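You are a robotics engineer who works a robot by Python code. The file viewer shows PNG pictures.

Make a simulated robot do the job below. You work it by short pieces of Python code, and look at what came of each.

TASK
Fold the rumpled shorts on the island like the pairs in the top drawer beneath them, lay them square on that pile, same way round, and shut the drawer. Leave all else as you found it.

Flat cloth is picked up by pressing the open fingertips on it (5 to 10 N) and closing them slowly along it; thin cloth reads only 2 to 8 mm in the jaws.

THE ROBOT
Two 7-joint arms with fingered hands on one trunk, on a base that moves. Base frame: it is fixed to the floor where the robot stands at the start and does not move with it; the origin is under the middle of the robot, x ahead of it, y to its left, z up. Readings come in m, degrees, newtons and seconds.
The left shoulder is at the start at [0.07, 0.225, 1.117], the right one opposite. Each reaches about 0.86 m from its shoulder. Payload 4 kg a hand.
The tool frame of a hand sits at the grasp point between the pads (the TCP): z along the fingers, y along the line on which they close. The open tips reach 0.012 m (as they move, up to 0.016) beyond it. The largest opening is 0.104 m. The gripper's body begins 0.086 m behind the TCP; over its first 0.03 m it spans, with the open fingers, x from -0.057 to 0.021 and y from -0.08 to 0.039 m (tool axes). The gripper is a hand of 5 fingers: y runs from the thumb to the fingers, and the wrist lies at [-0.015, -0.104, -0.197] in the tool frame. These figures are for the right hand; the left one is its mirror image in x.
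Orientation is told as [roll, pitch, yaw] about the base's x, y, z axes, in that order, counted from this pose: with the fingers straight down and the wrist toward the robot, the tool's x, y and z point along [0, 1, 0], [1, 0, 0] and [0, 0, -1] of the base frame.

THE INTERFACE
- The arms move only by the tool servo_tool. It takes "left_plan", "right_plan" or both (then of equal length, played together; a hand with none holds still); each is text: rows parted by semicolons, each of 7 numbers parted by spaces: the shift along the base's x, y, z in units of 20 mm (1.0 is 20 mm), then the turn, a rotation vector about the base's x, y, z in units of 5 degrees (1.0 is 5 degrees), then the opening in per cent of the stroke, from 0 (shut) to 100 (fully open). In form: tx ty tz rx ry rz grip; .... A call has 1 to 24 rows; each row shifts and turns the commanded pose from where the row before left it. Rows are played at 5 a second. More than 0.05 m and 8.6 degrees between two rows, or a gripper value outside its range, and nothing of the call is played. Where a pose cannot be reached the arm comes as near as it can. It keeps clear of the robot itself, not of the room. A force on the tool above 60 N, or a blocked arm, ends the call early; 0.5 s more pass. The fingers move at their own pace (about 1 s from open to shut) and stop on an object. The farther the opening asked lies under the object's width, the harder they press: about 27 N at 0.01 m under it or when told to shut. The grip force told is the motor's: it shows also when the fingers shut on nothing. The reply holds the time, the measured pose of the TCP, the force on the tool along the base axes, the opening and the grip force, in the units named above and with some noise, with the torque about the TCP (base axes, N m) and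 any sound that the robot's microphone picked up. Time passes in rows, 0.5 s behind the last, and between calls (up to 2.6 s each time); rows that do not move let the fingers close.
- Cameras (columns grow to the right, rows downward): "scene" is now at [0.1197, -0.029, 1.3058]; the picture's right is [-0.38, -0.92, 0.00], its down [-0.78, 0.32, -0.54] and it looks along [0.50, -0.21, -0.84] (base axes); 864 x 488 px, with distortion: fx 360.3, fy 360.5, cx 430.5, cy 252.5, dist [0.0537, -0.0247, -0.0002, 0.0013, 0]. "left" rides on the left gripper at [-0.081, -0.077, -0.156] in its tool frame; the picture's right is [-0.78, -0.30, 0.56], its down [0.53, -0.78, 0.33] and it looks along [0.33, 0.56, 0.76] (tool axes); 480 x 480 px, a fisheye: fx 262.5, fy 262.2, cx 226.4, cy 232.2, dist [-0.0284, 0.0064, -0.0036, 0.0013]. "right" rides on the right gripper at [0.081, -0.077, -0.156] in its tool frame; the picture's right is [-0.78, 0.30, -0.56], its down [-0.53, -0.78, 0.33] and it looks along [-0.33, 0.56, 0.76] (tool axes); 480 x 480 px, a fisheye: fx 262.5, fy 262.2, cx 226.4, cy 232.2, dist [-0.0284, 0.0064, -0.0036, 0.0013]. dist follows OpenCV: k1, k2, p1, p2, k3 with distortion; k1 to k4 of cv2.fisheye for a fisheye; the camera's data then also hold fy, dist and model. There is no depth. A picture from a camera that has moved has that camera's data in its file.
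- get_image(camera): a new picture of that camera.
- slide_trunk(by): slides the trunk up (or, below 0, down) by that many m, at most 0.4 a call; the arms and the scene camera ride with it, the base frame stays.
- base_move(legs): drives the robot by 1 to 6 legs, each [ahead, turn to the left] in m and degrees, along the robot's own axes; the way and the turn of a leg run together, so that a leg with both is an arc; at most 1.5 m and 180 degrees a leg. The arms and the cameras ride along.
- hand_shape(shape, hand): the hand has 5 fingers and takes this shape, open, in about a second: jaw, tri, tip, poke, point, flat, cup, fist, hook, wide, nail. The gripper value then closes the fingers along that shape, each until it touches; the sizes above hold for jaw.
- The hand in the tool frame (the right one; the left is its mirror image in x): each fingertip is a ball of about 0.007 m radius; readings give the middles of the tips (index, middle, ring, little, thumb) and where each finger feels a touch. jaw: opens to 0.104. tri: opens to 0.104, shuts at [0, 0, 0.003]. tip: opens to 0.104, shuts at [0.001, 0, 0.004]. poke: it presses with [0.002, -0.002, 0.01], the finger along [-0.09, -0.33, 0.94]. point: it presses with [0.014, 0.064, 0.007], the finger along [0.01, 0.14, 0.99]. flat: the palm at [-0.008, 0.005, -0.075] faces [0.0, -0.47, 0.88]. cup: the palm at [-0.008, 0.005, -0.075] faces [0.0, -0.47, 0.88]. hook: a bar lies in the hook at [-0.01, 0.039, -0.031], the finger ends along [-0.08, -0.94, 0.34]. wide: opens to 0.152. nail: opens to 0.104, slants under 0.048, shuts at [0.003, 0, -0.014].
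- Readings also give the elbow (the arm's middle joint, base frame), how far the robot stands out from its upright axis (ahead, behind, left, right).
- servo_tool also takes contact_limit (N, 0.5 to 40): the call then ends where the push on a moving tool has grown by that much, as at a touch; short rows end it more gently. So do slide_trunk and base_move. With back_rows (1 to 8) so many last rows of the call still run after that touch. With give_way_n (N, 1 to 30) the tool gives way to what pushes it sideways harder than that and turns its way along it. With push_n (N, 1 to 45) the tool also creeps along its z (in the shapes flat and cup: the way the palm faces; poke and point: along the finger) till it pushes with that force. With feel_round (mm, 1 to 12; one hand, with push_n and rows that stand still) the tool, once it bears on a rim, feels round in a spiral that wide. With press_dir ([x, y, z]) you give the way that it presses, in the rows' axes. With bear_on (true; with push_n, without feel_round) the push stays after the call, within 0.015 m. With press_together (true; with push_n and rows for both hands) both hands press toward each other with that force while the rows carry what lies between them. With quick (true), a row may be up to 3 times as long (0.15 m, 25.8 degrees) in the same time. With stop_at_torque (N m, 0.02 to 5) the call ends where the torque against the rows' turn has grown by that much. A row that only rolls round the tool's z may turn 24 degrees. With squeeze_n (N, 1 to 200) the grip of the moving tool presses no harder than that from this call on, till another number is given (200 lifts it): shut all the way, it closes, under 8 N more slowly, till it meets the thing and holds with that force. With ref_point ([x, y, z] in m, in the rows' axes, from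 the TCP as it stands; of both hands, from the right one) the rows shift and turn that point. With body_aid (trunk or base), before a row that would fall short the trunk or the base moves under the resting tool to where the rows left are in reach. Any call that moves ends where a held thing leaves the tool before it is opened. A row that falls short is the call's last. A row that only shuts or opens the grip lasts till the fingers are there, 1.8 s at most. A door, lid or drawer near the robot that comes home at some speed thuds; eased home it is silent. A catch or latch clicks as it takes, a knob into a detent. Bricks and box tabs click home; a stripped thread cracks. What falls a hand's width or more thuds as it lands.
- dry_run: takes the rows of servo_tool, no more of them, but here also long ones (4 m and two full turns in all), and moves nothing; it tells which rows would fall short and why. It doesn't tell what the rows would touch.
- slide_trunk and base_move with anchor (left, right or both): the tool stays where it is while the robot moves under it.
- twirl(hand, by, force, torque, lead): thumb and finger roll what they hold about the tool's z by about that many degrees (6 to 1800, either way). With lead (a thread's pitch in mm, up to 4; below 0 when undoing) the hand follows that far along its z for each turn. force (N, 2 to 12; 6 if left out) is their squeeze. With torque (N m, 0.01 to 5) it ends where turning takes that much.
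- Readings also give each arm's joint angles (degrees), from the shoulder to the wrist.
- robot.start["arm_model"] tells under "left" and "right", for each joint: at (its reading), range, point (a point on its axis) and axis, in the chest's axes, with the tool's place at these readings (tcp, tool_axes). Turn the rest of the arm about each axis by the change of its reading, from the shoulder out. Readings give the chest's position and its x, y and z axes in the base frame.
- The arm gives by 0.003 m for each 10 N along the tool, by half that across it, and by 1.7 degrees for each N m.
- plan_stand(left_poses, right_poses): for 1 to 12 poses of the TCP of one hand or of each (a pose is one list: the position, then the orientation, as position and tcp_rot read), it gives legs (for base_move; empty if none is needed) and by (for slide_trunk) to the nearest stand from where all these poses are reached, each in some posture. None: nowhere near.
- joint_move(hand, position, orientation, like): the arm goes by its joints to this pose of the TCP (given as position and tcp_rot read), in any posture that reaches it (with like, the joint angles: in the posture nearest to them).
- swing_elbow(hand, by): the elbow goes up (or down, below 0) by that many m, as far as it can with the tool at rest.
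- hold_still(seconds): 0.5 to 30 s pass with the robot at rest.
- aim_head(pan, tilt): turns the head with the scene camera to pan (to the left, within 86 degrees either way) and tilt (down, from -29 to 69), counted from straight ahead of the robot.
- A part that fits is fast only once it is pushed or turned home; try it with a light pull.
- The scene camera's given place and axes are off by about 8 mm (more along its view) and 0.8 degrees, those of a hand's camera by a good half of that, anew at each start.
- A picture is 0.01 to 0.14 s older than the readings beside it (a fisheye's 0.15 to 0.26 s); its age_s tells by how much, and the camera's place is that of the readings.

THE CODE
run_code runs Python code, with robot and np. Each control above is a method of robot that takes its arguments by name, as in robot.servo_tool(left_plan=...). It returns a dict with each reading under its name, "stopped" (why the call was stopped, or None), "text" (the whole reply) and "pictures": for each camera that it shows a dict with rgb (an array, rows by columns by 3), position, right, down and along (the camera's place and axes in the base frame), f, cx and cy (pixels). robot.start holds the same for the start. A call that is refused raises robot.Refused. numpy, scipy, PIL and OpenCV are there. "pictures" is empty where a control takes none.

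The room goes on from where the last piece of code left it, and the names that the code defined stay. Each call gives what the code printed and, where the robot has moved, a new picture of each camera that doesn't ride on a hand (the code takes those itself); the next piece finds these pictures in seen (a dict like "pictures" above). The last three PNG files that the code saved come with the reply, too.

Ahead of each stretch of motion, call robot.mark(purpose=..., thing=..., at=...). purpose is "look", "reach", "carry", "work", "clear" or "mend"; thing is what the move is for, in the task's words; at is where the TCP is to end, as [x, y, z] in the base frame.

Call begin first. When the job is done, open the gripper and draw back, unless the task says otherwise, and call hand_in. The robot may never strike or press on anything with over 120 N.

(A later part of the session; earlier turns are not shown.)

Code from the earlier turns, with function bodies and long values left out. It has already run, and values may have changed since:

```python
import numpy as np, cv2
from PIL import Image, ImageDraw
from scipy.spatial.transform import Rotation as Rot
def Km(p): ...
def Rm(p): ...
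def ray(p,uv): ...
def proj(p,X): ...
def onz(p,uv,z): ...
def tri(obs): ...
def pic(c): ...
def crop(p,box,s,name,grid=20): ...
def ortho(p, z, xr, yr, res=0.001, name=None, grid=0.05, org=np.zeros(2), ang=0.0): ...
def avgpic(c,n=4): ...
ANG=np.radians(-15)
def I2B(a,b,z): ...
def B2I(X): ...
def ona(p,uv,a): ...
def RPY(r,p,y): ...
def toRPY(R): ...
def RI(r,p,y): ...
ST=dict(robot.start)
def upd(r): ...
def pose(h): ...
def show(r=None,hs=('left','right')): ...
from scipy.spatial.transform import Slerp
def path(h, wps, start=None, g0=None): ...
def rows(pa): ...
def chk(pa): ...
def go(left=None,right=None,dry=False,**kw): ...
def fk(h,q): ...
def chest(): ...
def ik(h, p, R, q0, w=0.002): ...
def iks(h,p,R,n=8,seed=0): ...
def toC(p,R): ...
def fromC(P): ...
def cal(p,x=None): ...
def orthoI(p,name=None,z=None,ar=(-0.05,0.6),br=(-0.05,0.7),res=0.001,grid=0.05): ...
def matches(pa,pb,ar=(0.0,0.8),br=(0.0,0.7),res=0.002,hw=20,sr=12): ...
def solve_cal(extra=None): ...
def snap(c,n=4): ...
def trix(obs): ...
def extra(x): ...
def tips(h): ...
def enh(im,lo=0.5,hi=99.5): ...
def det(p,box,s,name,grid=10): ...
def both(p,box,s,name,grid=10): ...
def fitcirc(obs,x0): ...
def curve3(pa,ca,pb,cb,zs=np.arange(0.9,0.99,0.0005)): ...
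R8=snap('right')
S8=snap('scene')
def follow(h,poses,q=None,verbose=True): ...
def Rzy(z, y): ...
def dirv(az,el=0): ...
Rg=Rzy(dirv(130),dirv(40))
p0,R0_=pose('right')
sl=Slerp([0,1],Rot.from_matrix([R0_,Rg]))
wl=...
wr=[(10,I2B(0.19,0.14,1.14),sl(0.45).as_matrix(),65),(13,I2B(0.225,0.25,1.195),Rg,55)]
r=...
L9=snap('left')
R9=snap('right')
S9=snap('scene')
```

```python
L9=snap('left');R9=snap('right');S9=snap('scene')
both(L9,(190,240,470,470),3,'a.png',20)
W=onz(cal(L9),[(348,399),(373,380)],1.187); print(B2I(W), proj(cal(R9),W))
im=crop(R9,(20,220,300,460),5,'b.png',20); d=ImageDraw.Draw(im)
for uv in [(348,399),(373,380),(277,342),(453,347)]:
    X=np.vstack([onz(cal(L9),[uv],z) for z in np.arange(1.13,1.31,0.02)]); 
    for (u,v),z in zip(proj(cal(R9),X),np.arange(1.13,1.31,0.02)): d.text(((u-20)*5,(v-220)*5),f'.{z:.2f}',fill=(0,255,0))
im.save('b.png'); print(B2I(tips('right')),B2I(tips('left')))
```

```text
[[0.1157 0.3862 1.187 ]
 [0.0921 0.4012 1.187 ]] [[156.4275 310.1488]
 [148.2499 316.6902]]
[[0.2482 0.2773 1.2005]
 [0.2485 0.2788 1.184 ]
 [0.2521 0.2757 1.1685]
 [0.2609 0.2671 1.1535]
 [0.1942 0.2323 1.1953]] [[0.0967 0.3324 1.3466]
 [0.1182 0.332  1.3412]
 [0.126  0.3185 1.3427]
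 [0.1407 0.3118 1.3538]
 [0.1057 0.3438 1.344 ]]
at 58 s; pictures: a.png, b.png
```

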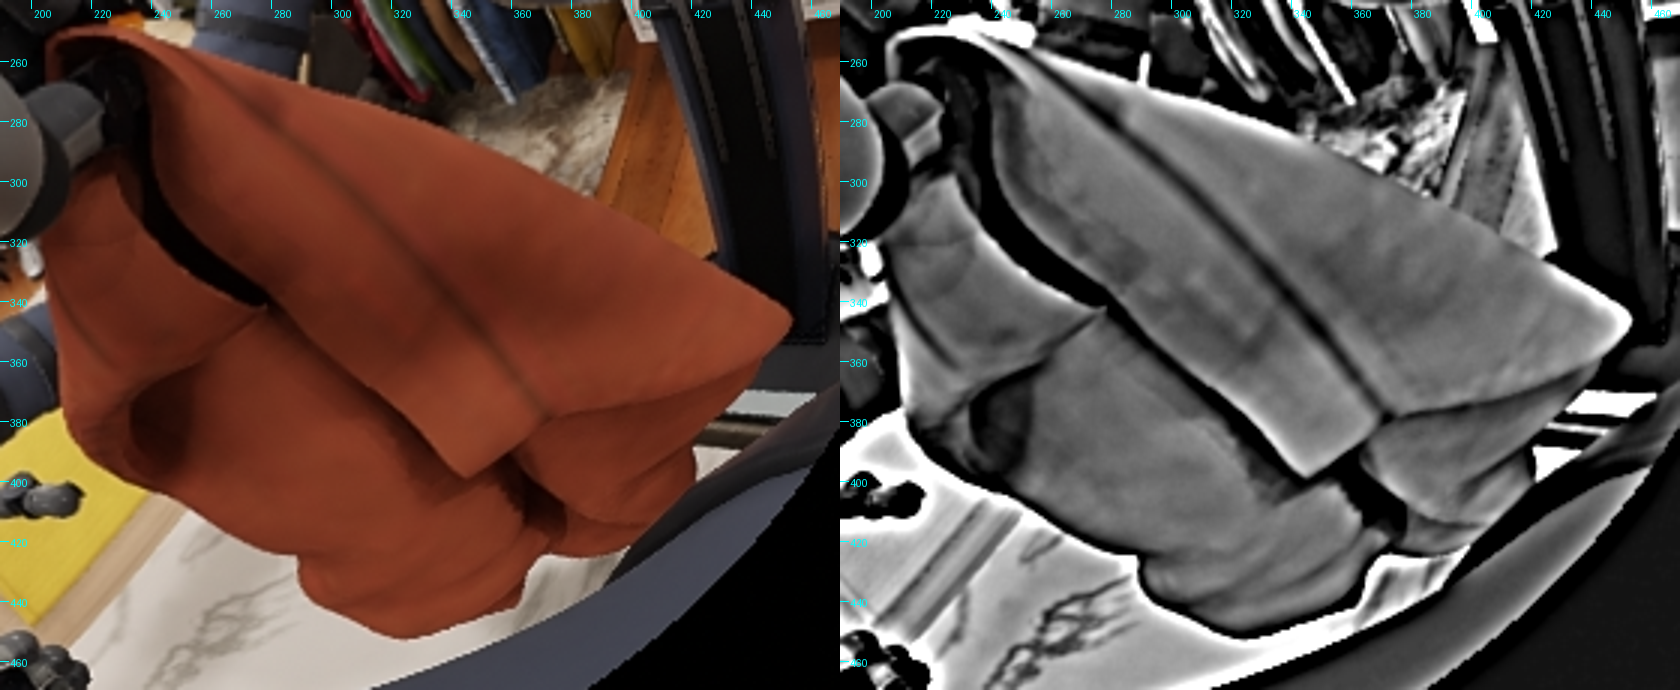

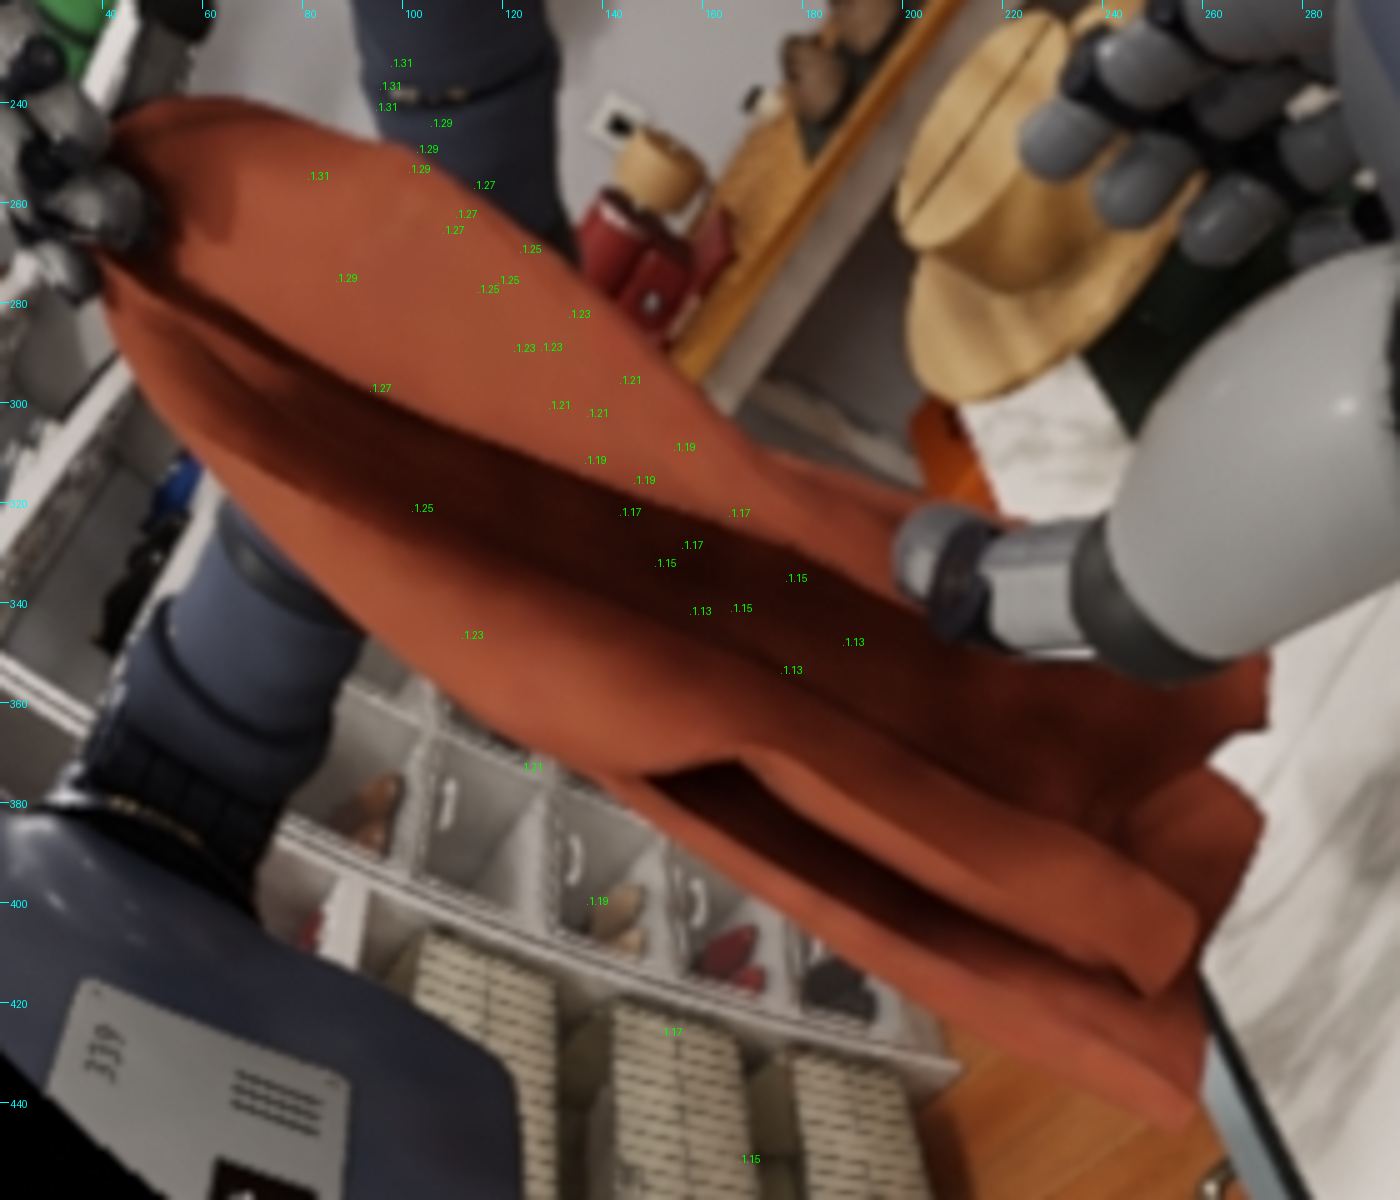

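```python
def redmask(p):
    a=p['rgb'].astype(float); r,g,b=a[...,0],a[...,1],a[...,2]
    return ((r>1.55*g)&(r>1.9*b)&(r>25))|((a.max(2)<45))
G8=I2B(0.2682,0.3898,1.3277); G9=pose('left')[0]
def moved(p,th):
    q=dict(cal(p)); Rz=Rot.from_euler('z',th,degrees=True).as_matrix()
    q['position']=G9+Rz@(q['position']-G8)
    for k in('right','down','along'): q[k]=Rz@q[k]
    return q
th=-114
views=[cal(S9),cal(R9),cal(L9),moved(S8,th),moved(R8,th)]
print(B2I(G9+Rot.from_euler('z',th,degrees=True).apply(np.array([I2B(0.2336,0.3871,1.1743),I2B(0.2302,0.358,1.1743),I2B(0.1921,0.2753,1.1335),I2B(0.2374,0.3897,1.278)])-G8)))
ims=[]
for z in (1.24,1.21,1.18,1.15):
    a=np.arange(0.26,-0.04,-0.001);b=np.arange(0.5,0.2,-0.001);B,A=np.meshgrid(b,a)
    X=np.array([I2B(x,y,z) for x,y in zip(A.ravel(),B.ravel())]); cnt=np.zeros(len(X))
    for v in views:
        uv=proj(v,X).round().astype(int); m=redmask(v); H,Wd=m.shape
        ins=(uv[:,0]>=0)&(uv[:,0]<Wd)&(uv[:,1]>=0)&(uv[:,1]<H); ok=np.ones(len(X),bool); ok[ins]=m[uv[ins,1],uv[ins,0]]; cnt+=ok
    im=Image.fromarray((np.clip(cnt-2,0,3)**2*28).astype(np.uint8).reshape(A.shape)).convert('RGB').resize((600,600)); d=ImageDraw.Draw(im)
    for v in np.arange(0,0.26,0.05): d.line([(0,(0.26-v)*2000),(600,(0.26-v)*2000)],fill=(0,120,255)); d.text((2,(0.26-v)*2000),f'{v:.2f}',fill=(0,255,255))
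    for v in np.arange(0.25,0.5,0.05): d.line([((0.5-v)*2000,0),((0.5-v)*2000,600)],fill=(0,120,255)); d.text(((0.5-v)*2000,2),f'{v:.2f}',fill=(0,255,255))
    for P in list(B2I(W))+list(B2I(tips('right'))): x,y=(0.5-P[1])*2000,(0.26-P[0])*2000; d.ellipse([x-4,y-4,x+4,y+4],fill=(255,0,0))
    d.text((300,580),str(z),fill=(255,255,0)); ims.append(np.array(im))
Image.fromarray(np.vstack([np.hstack(ims[:2]),np.hstack(ims[2:])])).save('a.png')
```

```text
[[0.1224 0.3736 1.1877]
 [0.0972 0.3885 1.1877]
 [0.0371 0.457  1.1469]
 [0.1232 0.3691 1.2914]]
at 58 s; pictures: a.png
```

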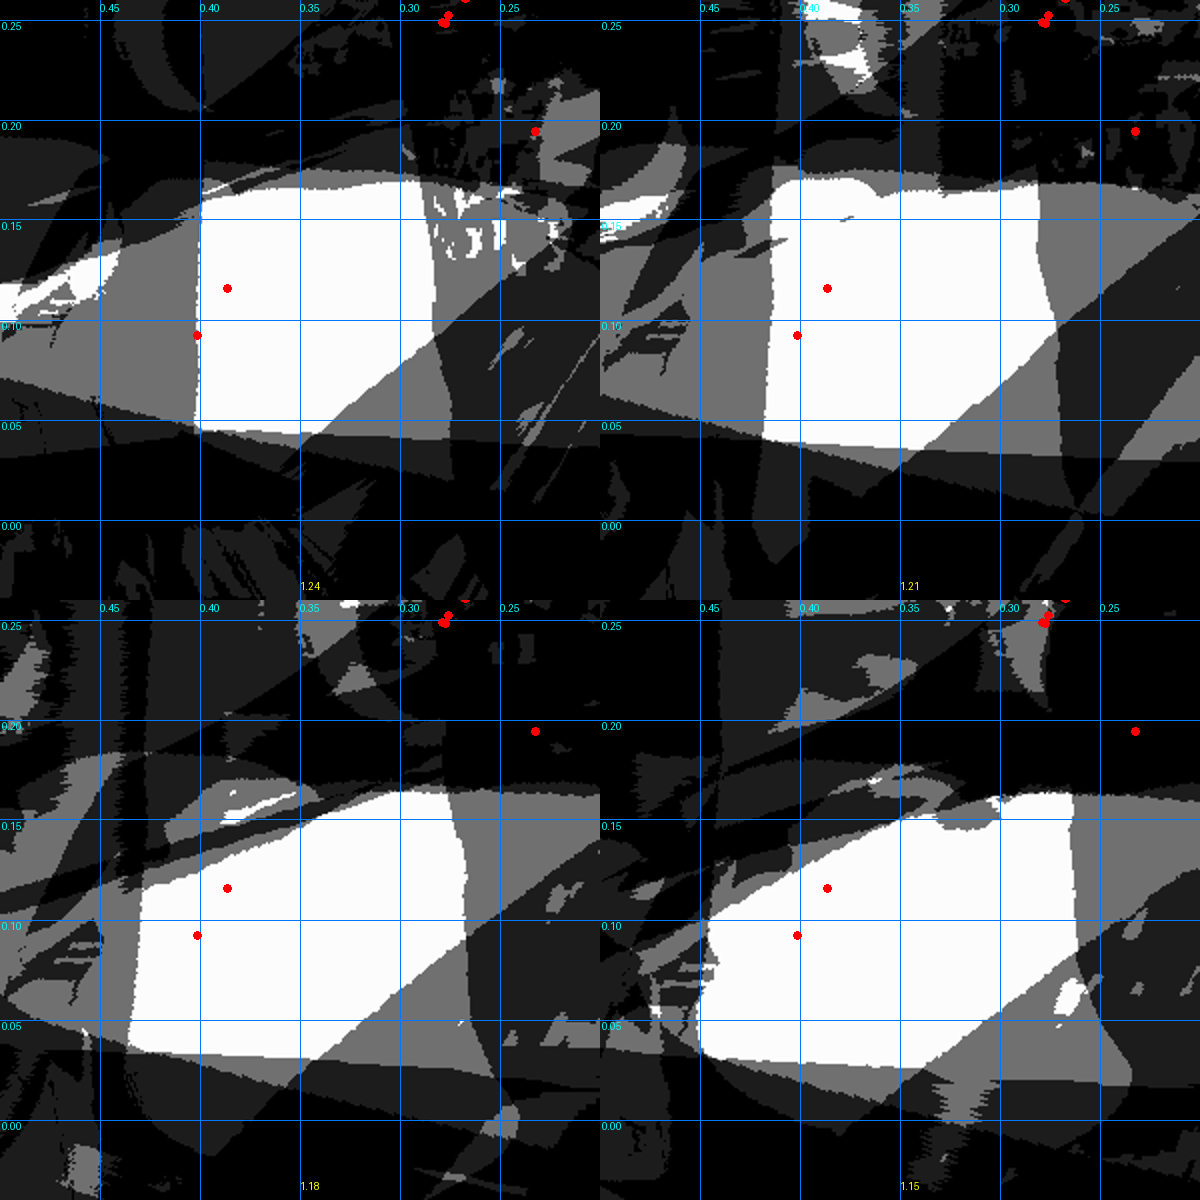

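```python
Rg=Rzy(dirv(160),dirv(70))
wr=[(4,I2B(0.222,0.32,1.205),Rzy(dirv(147),dirv(57)),48),(4,I2B(0.176,0.372,1.21),Rg,42)]
r=go(right=wr+[(3,I2B(0.106,0.396,1.21),Rg,42)],dry=True)
follow('right',[(I2B(0.176,0.372,1.21),Rg),(I2B(0.106,0.396,1.21),Rg)])
if 'fall short' not in r['text']:
    r=go(right=wr)
    L10=snap('left',2);R10=snap('right',2)
    both(L10,(190,240,470,480),3,'a.png',20); both(R10,(40,180,320,440),3,'b.png',20)
```

```text
{'right': (11, np.float64(0.0282), np.float64(4.3))}
every row is in reach
right fingertips at the last pose, as now bent (base frame): [[0.534, -0.016, 1.216], [0.534, -0.015, 1.199], [0.538, -0.017, 1.183], [0.549, -0.023, 1.168], [0.494, -0.075, 1.209]]
[0.18 0.37 1.21] [  70.   -1.  -40.   34.  128. -100.    8.] err 0.0 0.0 margin 15 elbow,wrist [[0.03, 0.1, 1.17], [0.33, 0.21, 1.2]]
[0.11 0.4  1.21] [ 58.   5. -42.  65. 128. -87.  19.] err 0.0 0.0 margin 28 elbow,wrist [[0.01, 0.06, 1.11], [0.26, 0.23, 1.2]]
stopped: None
left I [0.1111 0.3407 1.3408] rpyI [  -0.2  -39.7 -139.7] F [0.9, 0.1, -2.2] gap 0.0005 gf 27.0 elbI [0.046 0.57  1.253] q [84.8, 9.7, -37.2, 54.9, 141.0, -114.9, -55.9]
right I [0.177  0.3717 1.211 ] rpyI [90.4 -0.3 70.1] F [-1.0, -0.1, -1.1] gap 0.044 gf 0.0 elbI [0.031 0.107 1.166] q [69.5, -2.8, -34.3, 33.4, 123.4, -102.0, 8.3]
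base I [-0.3493  0.3031] -14.7 chest z 1.2673 t 60.0
at 60 s; pictures: scene, a.png, b.png
```

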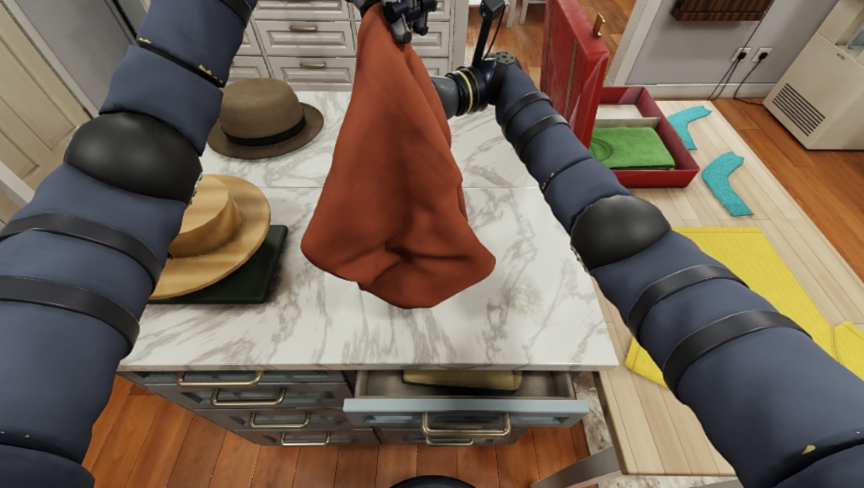

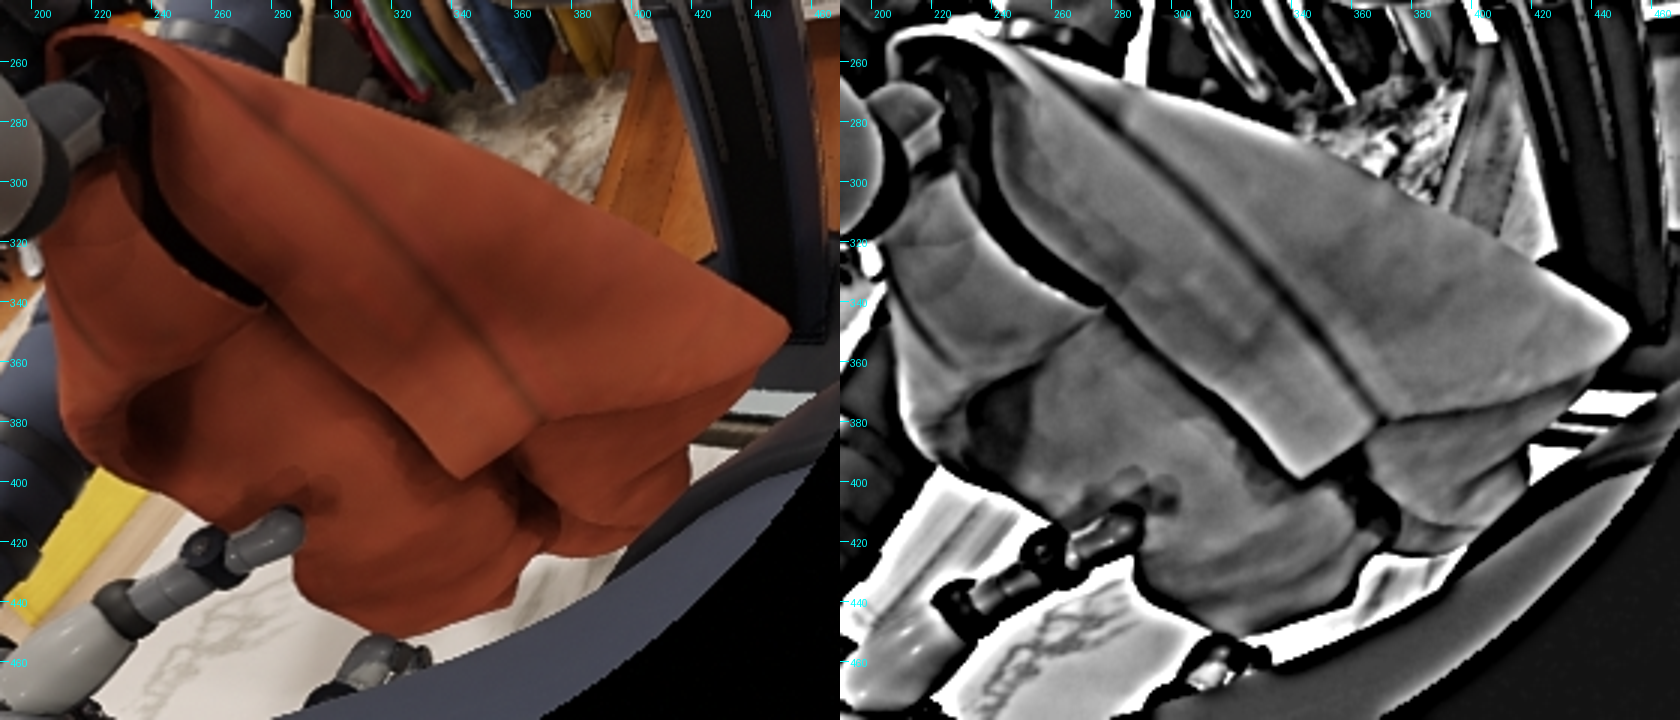

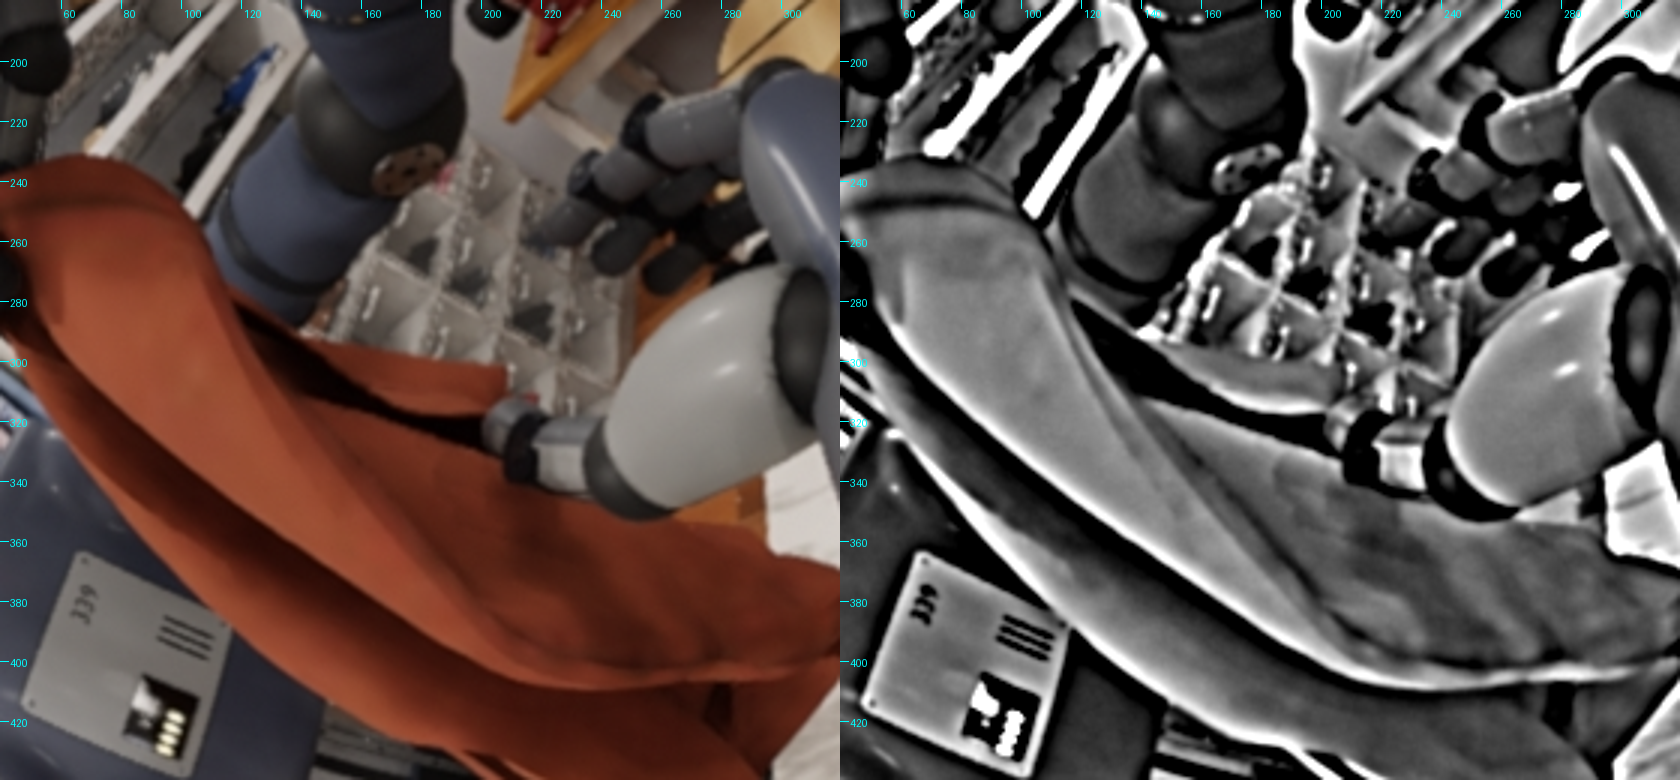

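```python
L10=snap('left',3);R10=snap('right',3)
for k,o in {'line':[(L10,(371,380)),(R10,(208,302))],'edge':[(L10,(343,399)),(R10,(208,317))],'thumb':[(L10,(283,416)),(R10,(211,322))]}.items():
    X,e=tri([(cal(p),uv) for p,uv in o]); print(k,B2I(X),e)
T=tips('right'); print(B2I(T)); print(proj(cal(L10),T[[0,4]]),proj(cal(R10),T[[0,4]]))
zs=np.arange(1.1,1.35,0.0005)
print('edge');curve3(L10,[(290,351),(305,364),(320,376),(333,389),(343,399)],R10,[(117,277),(135,291),(150,305),(165,314),(185,318),(203,317),(212,316)],zs)
for uv in [(160,318),(180,324),(200,331),(250,352)]:
    print(uv,[B2I(ona(cal(R10),[uv],a))[0].round(3).tolist() for a in (0.15,0.12,0.09)])
crop(R10,(100,250,260,370),7,'a.png',10)
```

```text
line [0.1008 0.4061 1.1859] [array([2.6, 9.5]), array([-7.9,  4.3])]
edge [0.1185 0.3826 1.1862] [array([0.5, 1.8]), array([-1.7,  1. ])]
thumb [0.1584 0.3487 1.2068] [array([0.6, 2.6]), array([-3. ,  1.8])]
[[0.1837 0.4002 1.2172]
 [0.1829 0.4002 1.2007]
 [0.1875 0.4002 1.1845]
 [0.1982 0.3975 1.1696]
 [0.1641 0.3447 1.2109]]
[[303.6577 462.3264]
 [274.8618 420.4881]] [[224.5077 253.1191]
 [207.1995 323.3267]]
edge
(290, 351) [0.1186 0.3746 1.279 ] 0.4
(305, 364) [0.1157 0.3713 1.253 ] 0.3
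(320, 376) [0.1126 0.3694 1.224 ] 0.2
(333, 389) [0.1149 0.3756 1.2035] 0.2
(343, 399) [0.1176 0.3826 1.189 ] 0.2
(160, 318) [[0.15, 0.34, 1.241], [0.12, 0.358, 1.231], [0.09, 0.377, 1.221]]
(180, 324) [[0.15, 0.343, 1.225], [0.12, 0.362, 1.212], [0.09, 0.381, 1.199]]
(200, 331) [[0.15, 0.345, 1.208], [0.12, 0.365, 1.191], [0.09, 0.384, 1.175]]
(250, 352) [[0.15, 0.346, 1.156], [0.12, 0.366, 1.13], [0.09, 0.386, 1.103]]
at 60 s; pictures: a.png
```

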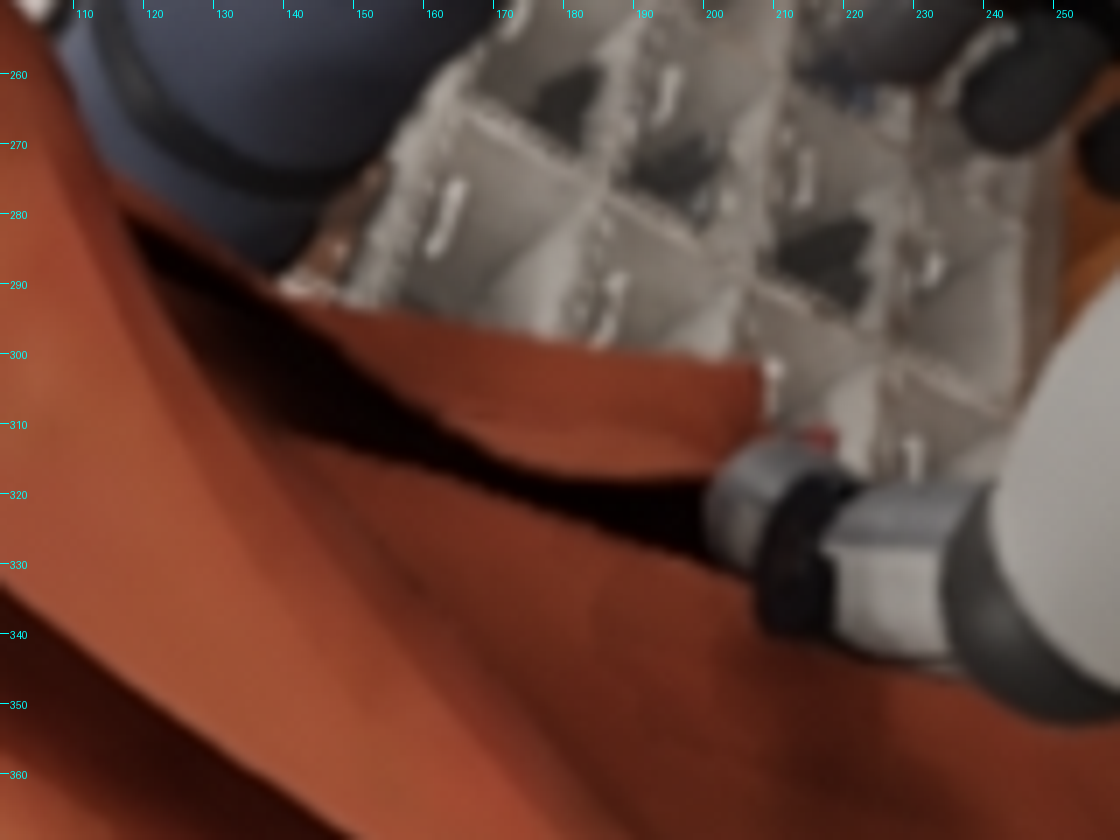

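```python
wr=[(3,I2B(0.128,0.391,1.205),Rg,42),(3,I2B(0.102,0.404,1.208),Rg,42)]
r=go(right=wr)
L11=snap('left',2);R11=snap('right',2)
crop(L11,(230,280,430,470),5,'a.png',20); crop(R11,(100,200,320,400),5,'b.png',20); print(B2I(tips('right')))
```

```text
stopped: None
left I [0.1109 0.341  1.3409] rpyI [  -0.1  -39.7 -139.7] F [-0.2, 0.1, -1.4] gap 0.0005 gf 27.0 elbI [0.046 0.57  1.253] q [84.8, 9.7, -37.2, 54.9, 141.0, -114.9, -55.9]
right I [0.1032 0.4033 1.2065] rpyI [89.5  0.2 70.1] F [-0.3, -0.6, 0.4] gap 0.044 gf 0.0 elbI [0.001 0.085 1.096] q [55.8, 1.0, -35.1, 64.9, 120.7, -89.6, 21.5]
base I [-0.3493  0.3031] -14.7 chest z 1.2673 t 61.7
[[0.1098 0.4319 1.2124]
 [0.1093 0.4317 1.1959]
 [0.114  0.4314 1.1797]
 [0.1249 0.4286 1.165 ]
 [0.0903 0.3763 1.2066]]
at 63 s; pictures: scene, a.png, b.png
```

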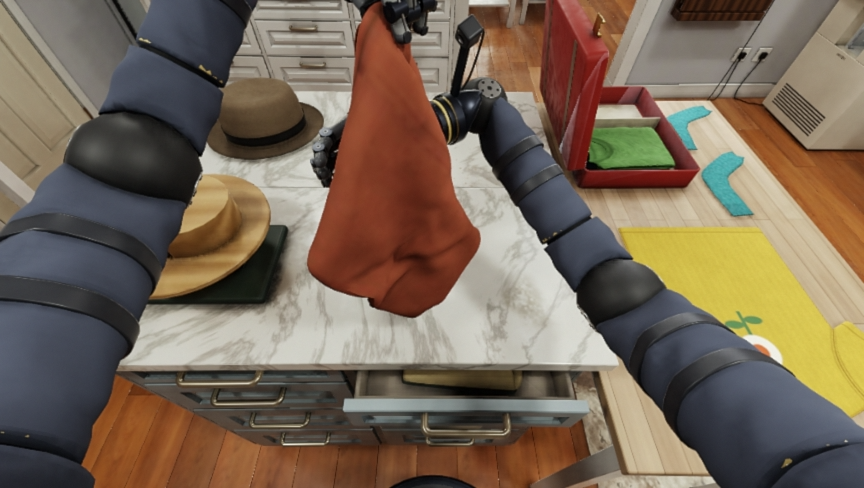

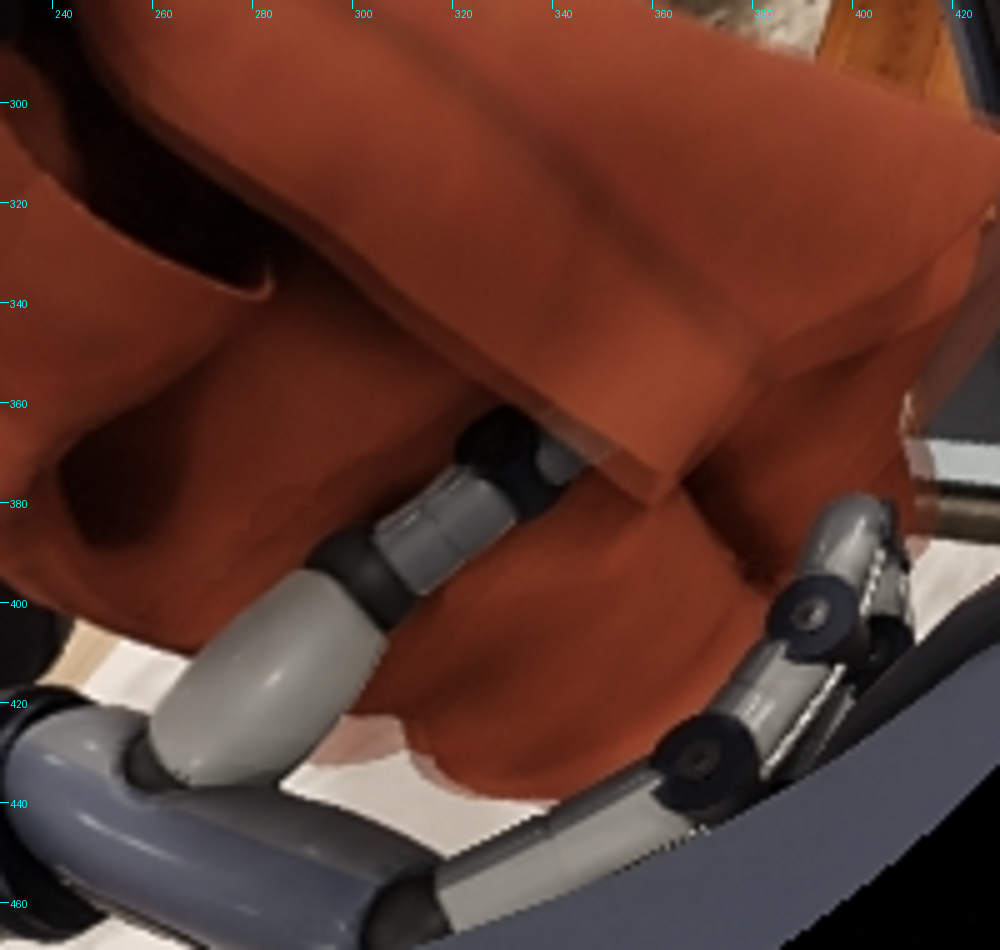

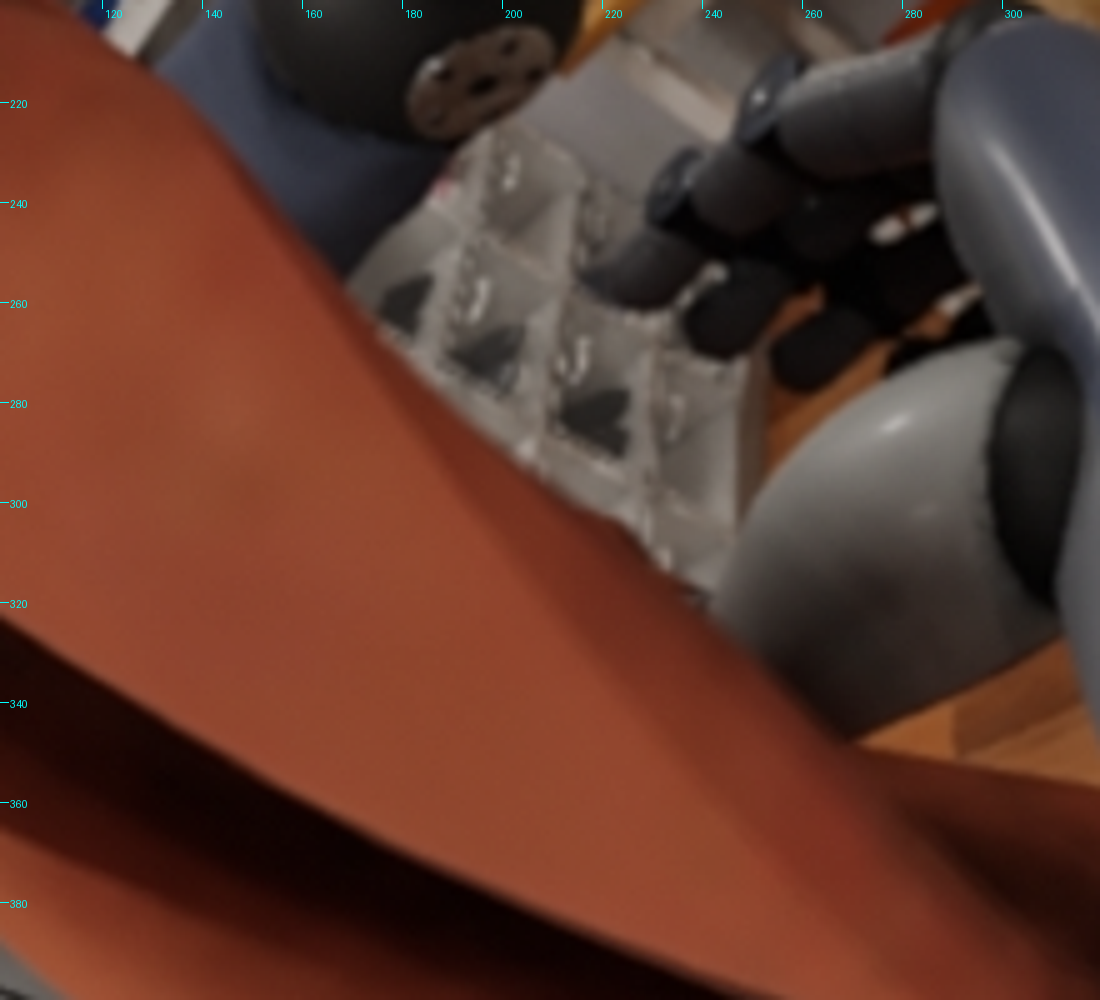

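```python
L11=snap('left',3)
im=crop(L11,(280,280,430,430),7,'a.png',10); d=ImageDraw.Draw(im)
T=np.vstack([tips('right'),pose('right')[0]])
for u,v in proj(cal(L11),T): x,y=(u-280)*7,(v-280)*7; d.ellipse([x-4,y-4,x+4,y+4],fill=(0,255,0))
im.save('a.png')
for z in (1.185,1.19,1.195,1.2): print(B2I(onz(cal(L11),[(361,376),(384,351)],z)))
```

```text
[[0.0899 0.3862 1.185 ]
 [0.0601 0.3987 1.185 ]]
[[0.0917 0.3888 1.19  ]
 [0.0626 0.401  1.19  ]]
[[0.0936 0.3914 1.195 ]
 [0.065  0.4033 1.195 ]]
[[0.0954 0.394  1.2   ]
 [0.0675 0.4056 1.2   ]]
at 65 s; pictures: a.png
```

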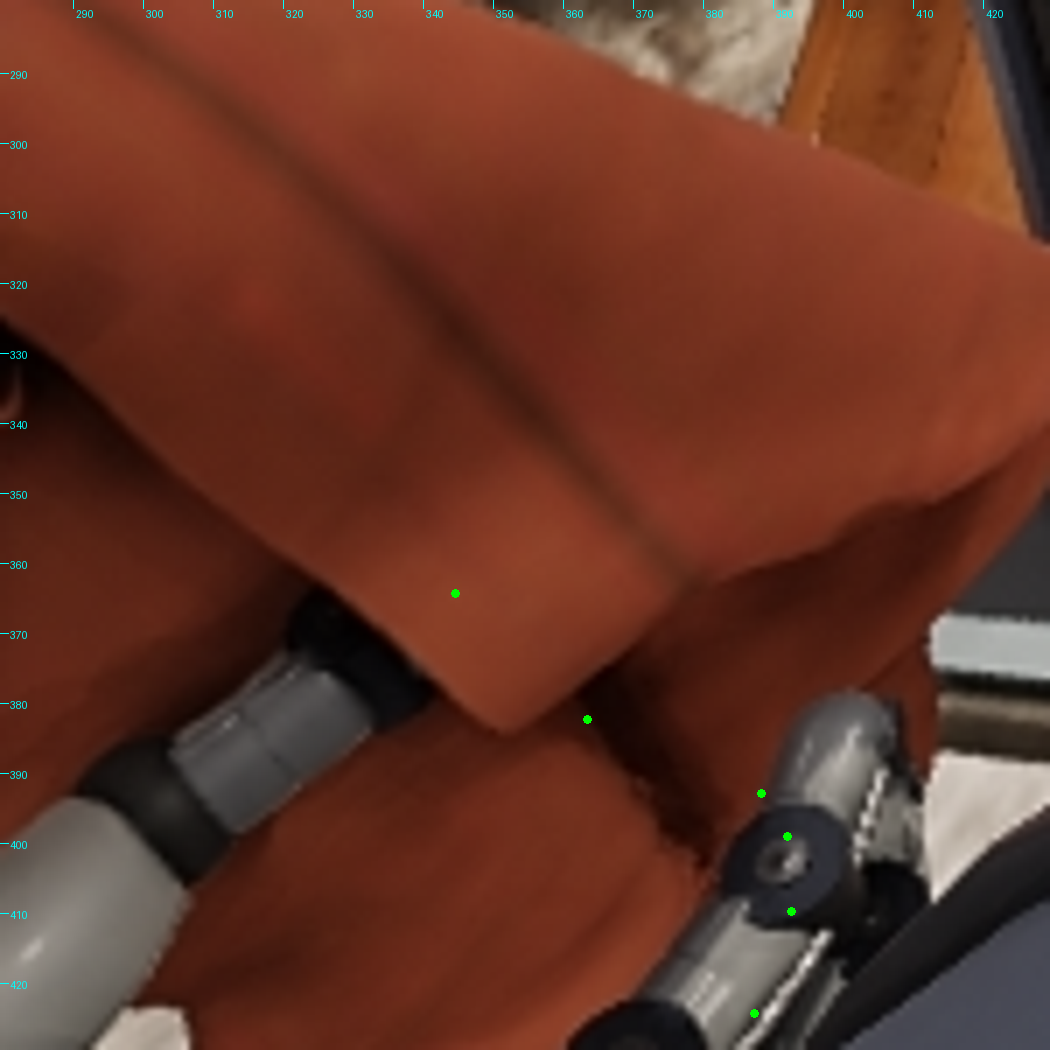

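```python
r=go(right=[(5,I2B(0.091,0.391,1.213),Rg,0),(3,None,None,0)])
print(r['right_fingertips'],r.get('right_touch'))
L12=snap('left',2); crop(L12,(250,250,450,450),5,'a.png',10)
```

```text
stopped: None
left I [0.1111 0.3409 1.3408] rpyI [  -0.1  -39.7 -139.7] F [-0.4, -0.5, -1.7] gap 0.0005 gf 26.7 elbI [0.046 0.574 1.254] q [84.9, 9.7, -37.2, 54.8, 141.0, -114.9, -55.8]
right I [0.0894 0.3922 1.2125] rpyI [90.2  0.1 70.1] F [0.0, 0.6, -0.5] gap 0.0003 gf 23.3 elbI [-0.001  0.071  1.086] q [54.1, 3.8, -35.3, 70.7, 122.5, -88.1, 24.1]
base I [-0.3493  0.3031] -14.7 chest z 1.2664 t 66.9
[[0.0057, 0.0053, 0.0051], [-0.0105, 0.0038, 0.0058], [-0.0271, 0.0009, 0.0008], [-0.0432, 0.0032, -0.0116], [-0.0005, -0.0082, 0.0045]] None
at 68 s; pictures: scene, a.png
```

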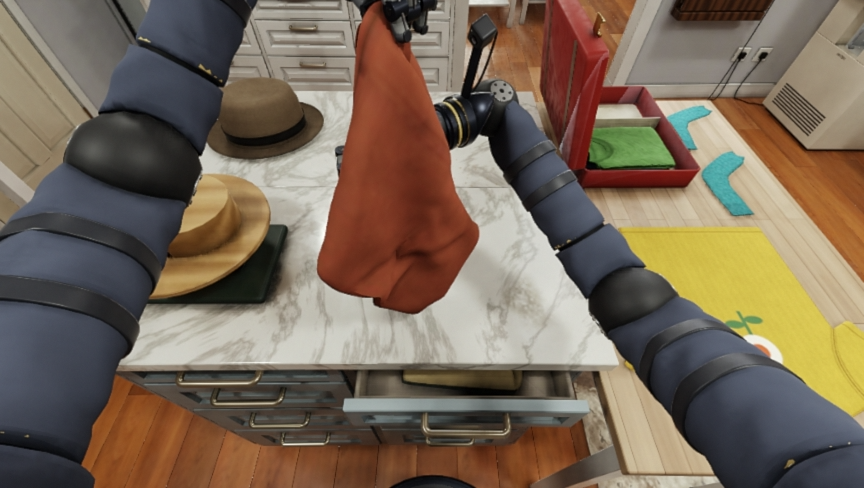

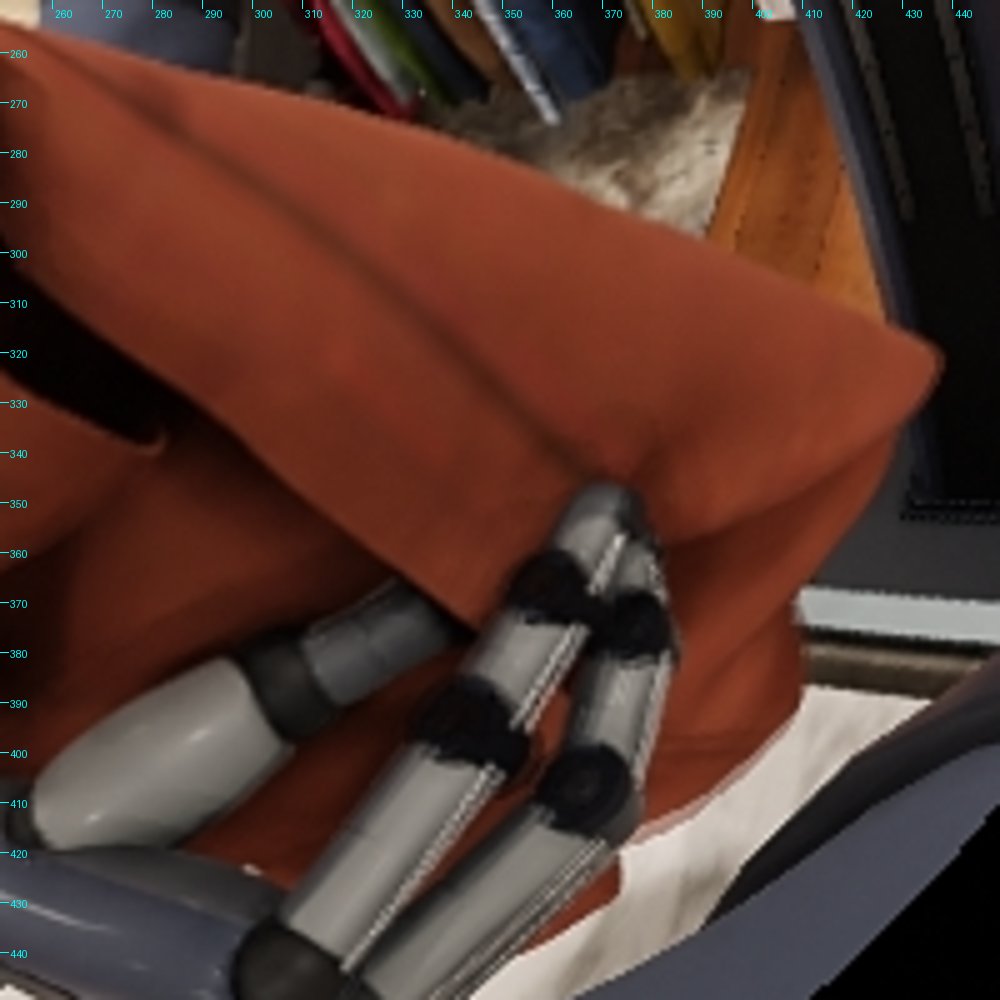

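```python
print(toRPY(Rg)+[0,0,15])
wl=[(5,I2B(0.08,0.345,1.325),RI(0,-38,-138),0),(3,I2B(0.08,0.35,1.325),None,50),(4,I2B(0.125,0.41,1.365),RI(0,-38,-120),55),(12,I2B(0.16,0.52,1.30),RI(0,-45,-45),45)]
wr=[(5,I2B(0.155,0.372,1.245),RI(62,0,58),0),(3,I2B(0.17,0.36,1.25),RI(55,-2,52),0),(4,I2B(0.20,0.32,1.275),RI(42,-8,42),0),(12,I2B(0.27,0.25,1.41),RI(5,-35,5),0)]
r=go(left=wl,right=wr,dry=True)
def armpts(h,q):
    t,R,pts=fk(h,q); sx=1 if h=='right' else -1
    P=[np.linspace(pts[3],pts[5],6),np.linspace(pts[5],t+R@[-0.015*sx,-0.01,-0.08],4),[t+R@[0.081*sx,-0.077,-0.156]],[t+R@[-0.015*sx,0.02,-0.04]],[t]]
    rad=[0.045]*6+[0.04]*4+[0.025,0.035,0.012]
    return fromC(np.vstack(P)),np.array(rad)
def sim(wl,wr,step=3):
    pas={'left':path('left',wl),'right':path('right',wr)}; q={h:np.array(ST[h+'_joint angles']) for h in pas}
    n=len(pas['left'][0])
    for i in list(range(0,n-1,step))+[n-1]:
        o={};s=''
        for h in pas:
            q[h],e,er,m=ik(h,*toC(pas[h][0][i],pas[h][1][i].as_matrix()),q[h]); o[h]=armpts(h,q[h]); s+=f' {h[0]} err {e:.3f} m {m:.0f}'
        D=np.linalg.norm(o['left'][0][:,None]-o['right'][0][None],axis=2)-o['left'][1][:,None]-o['right'][1][None]
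        PI=B2I(o['left'][0]); dh=np.hypot(PI[:,0]-0.193,PI[:,1]-0.713)
        hat=np.minimum(np.hypot(np.maximum(dh-0.133,0),np.maximum(PI[:,2]-1.01,0)),np.hypot(np.maximum(dh-0.075,0),np.maximum(PI[:,2]-1.10,0)))-o['left'][1]
        print(i,s,'arms',D.min().round(3),'hat',hat.min().round(3),'tcp dist',np.linalg.norm(pas['left'][0][i]-pas['right'][0][i]).round(3))
sim(wl,wr)
```

```text
[90.  0. 70.]
{'left': (24, np.float64(0.0279), np.float64(6.3)), 'right': (24, np.float64(0.02), np.float64(6.1))}
every row is in reach
left fingertips at the last pose, as now bent (base frame): [[0.606, 0.046, 1.307], [0.609, 0.065, 1.3], [0.625, 0.071, 1.301], [0.634, 0.085, 1.312], [0.596, 0.056, 1.304]]
right fingertips at the last pose, as now bent (base frame): [[0.644, -0.224, 1.409], [0.64, -0.24, 1.408], [0.633, -0.257, 1.409], [0.626, -0.273, 1.418], [0.633, -0.23, 1.403]]
0  l err 0.000 m 2 r err 0.000 m 30 arms 0.081 hat 0.157 tcp dist 0.14
3  l err 0.000 m 7 r err 0.000 m 32 arms 0.073 hat 0.133 tcp dist 0.111
6  l err 0.000 m 9 r err 0.000 m 36 arms 0.069 hat 0.127 tcp dist 0.115
9  l err 0.000 m 10 r err 0.000 m 41 arms 0.08 hat 0.124 tcp dist 0.119
12  l err 0.000 m 11 r err 0.000 m 46 arms 0.112 hat 0.14 tcp dist 0.148
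15  l err 0.000 m 22 r err 0.000 m 52 arms 0.142 hat 0.131 tcp dist 0.178
18  l err 0.000 m 33 r err 0.000 m 48 arms 0.183 hat 0.143 tcp dist 0.216
21  l err 0.000 m 39 r err 0.000 m 45 arms 0.216 hat 0.166 tcp dist 0.259
24  l err 0.000 m 23 r err 0.000 m 40 arms 0.229 hat 0.203 tcp dist 0.312
at 71 s; pictures: scene
```

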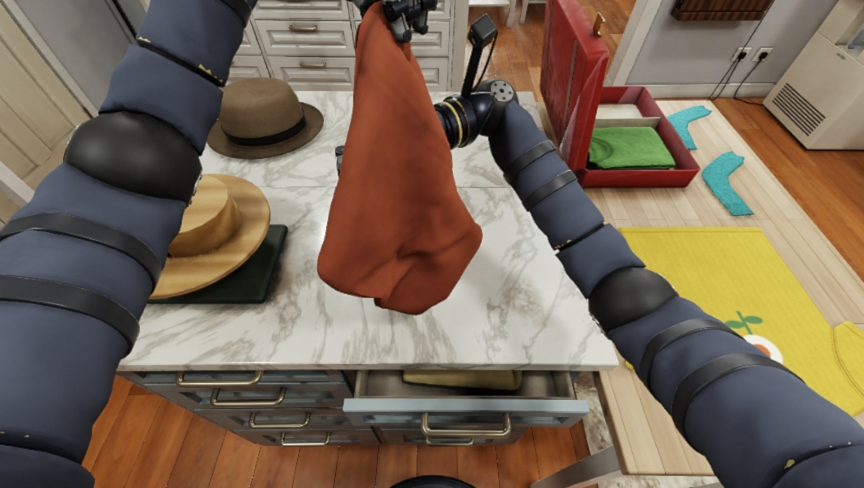

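```python
robot.mark(purpose='work',thing='shorts (hang by the waist corner)',at=[float(v) for v in I2B(0.27,0.25,1.41)])
r=go(left=wl[:3],right=wr[:3])
L13=snap('left',1);R13=snap('right',1)
Image.fromarray(np.hstack([L13['rgb'],R13['rgb']])).resize((1920,960),Image.BICUBIC).save('a.png')
```

```text
stopped: None
left I [0.1263 0.4112 1.3668] rpyI [  -0.   -38.1 -120.2] F [-0.2, 0.3, 0.1] gap 0.0571 gf 0.1 elbI [0.021 0.659 1.253] q [84.0, 25.1, -34.4, 65.9, 138.9, -104.8, -48.4]
right I [0.1994 0.32   1.2769] rpyI [42.1 -8.3 42. ] F [0.0, 0.0, -0.7] gap 0.0003 gf 27.0 elbI [ 0.025 -0.03   1.196] q [74.2, 20.7, -38.0, 83.4, 93.6, -78.5, 24.3]
base I [-0.3493  0.3031] -14.7 chest z 1.2668 t 74.1
at 75 s; pictures: scene, a.png
```

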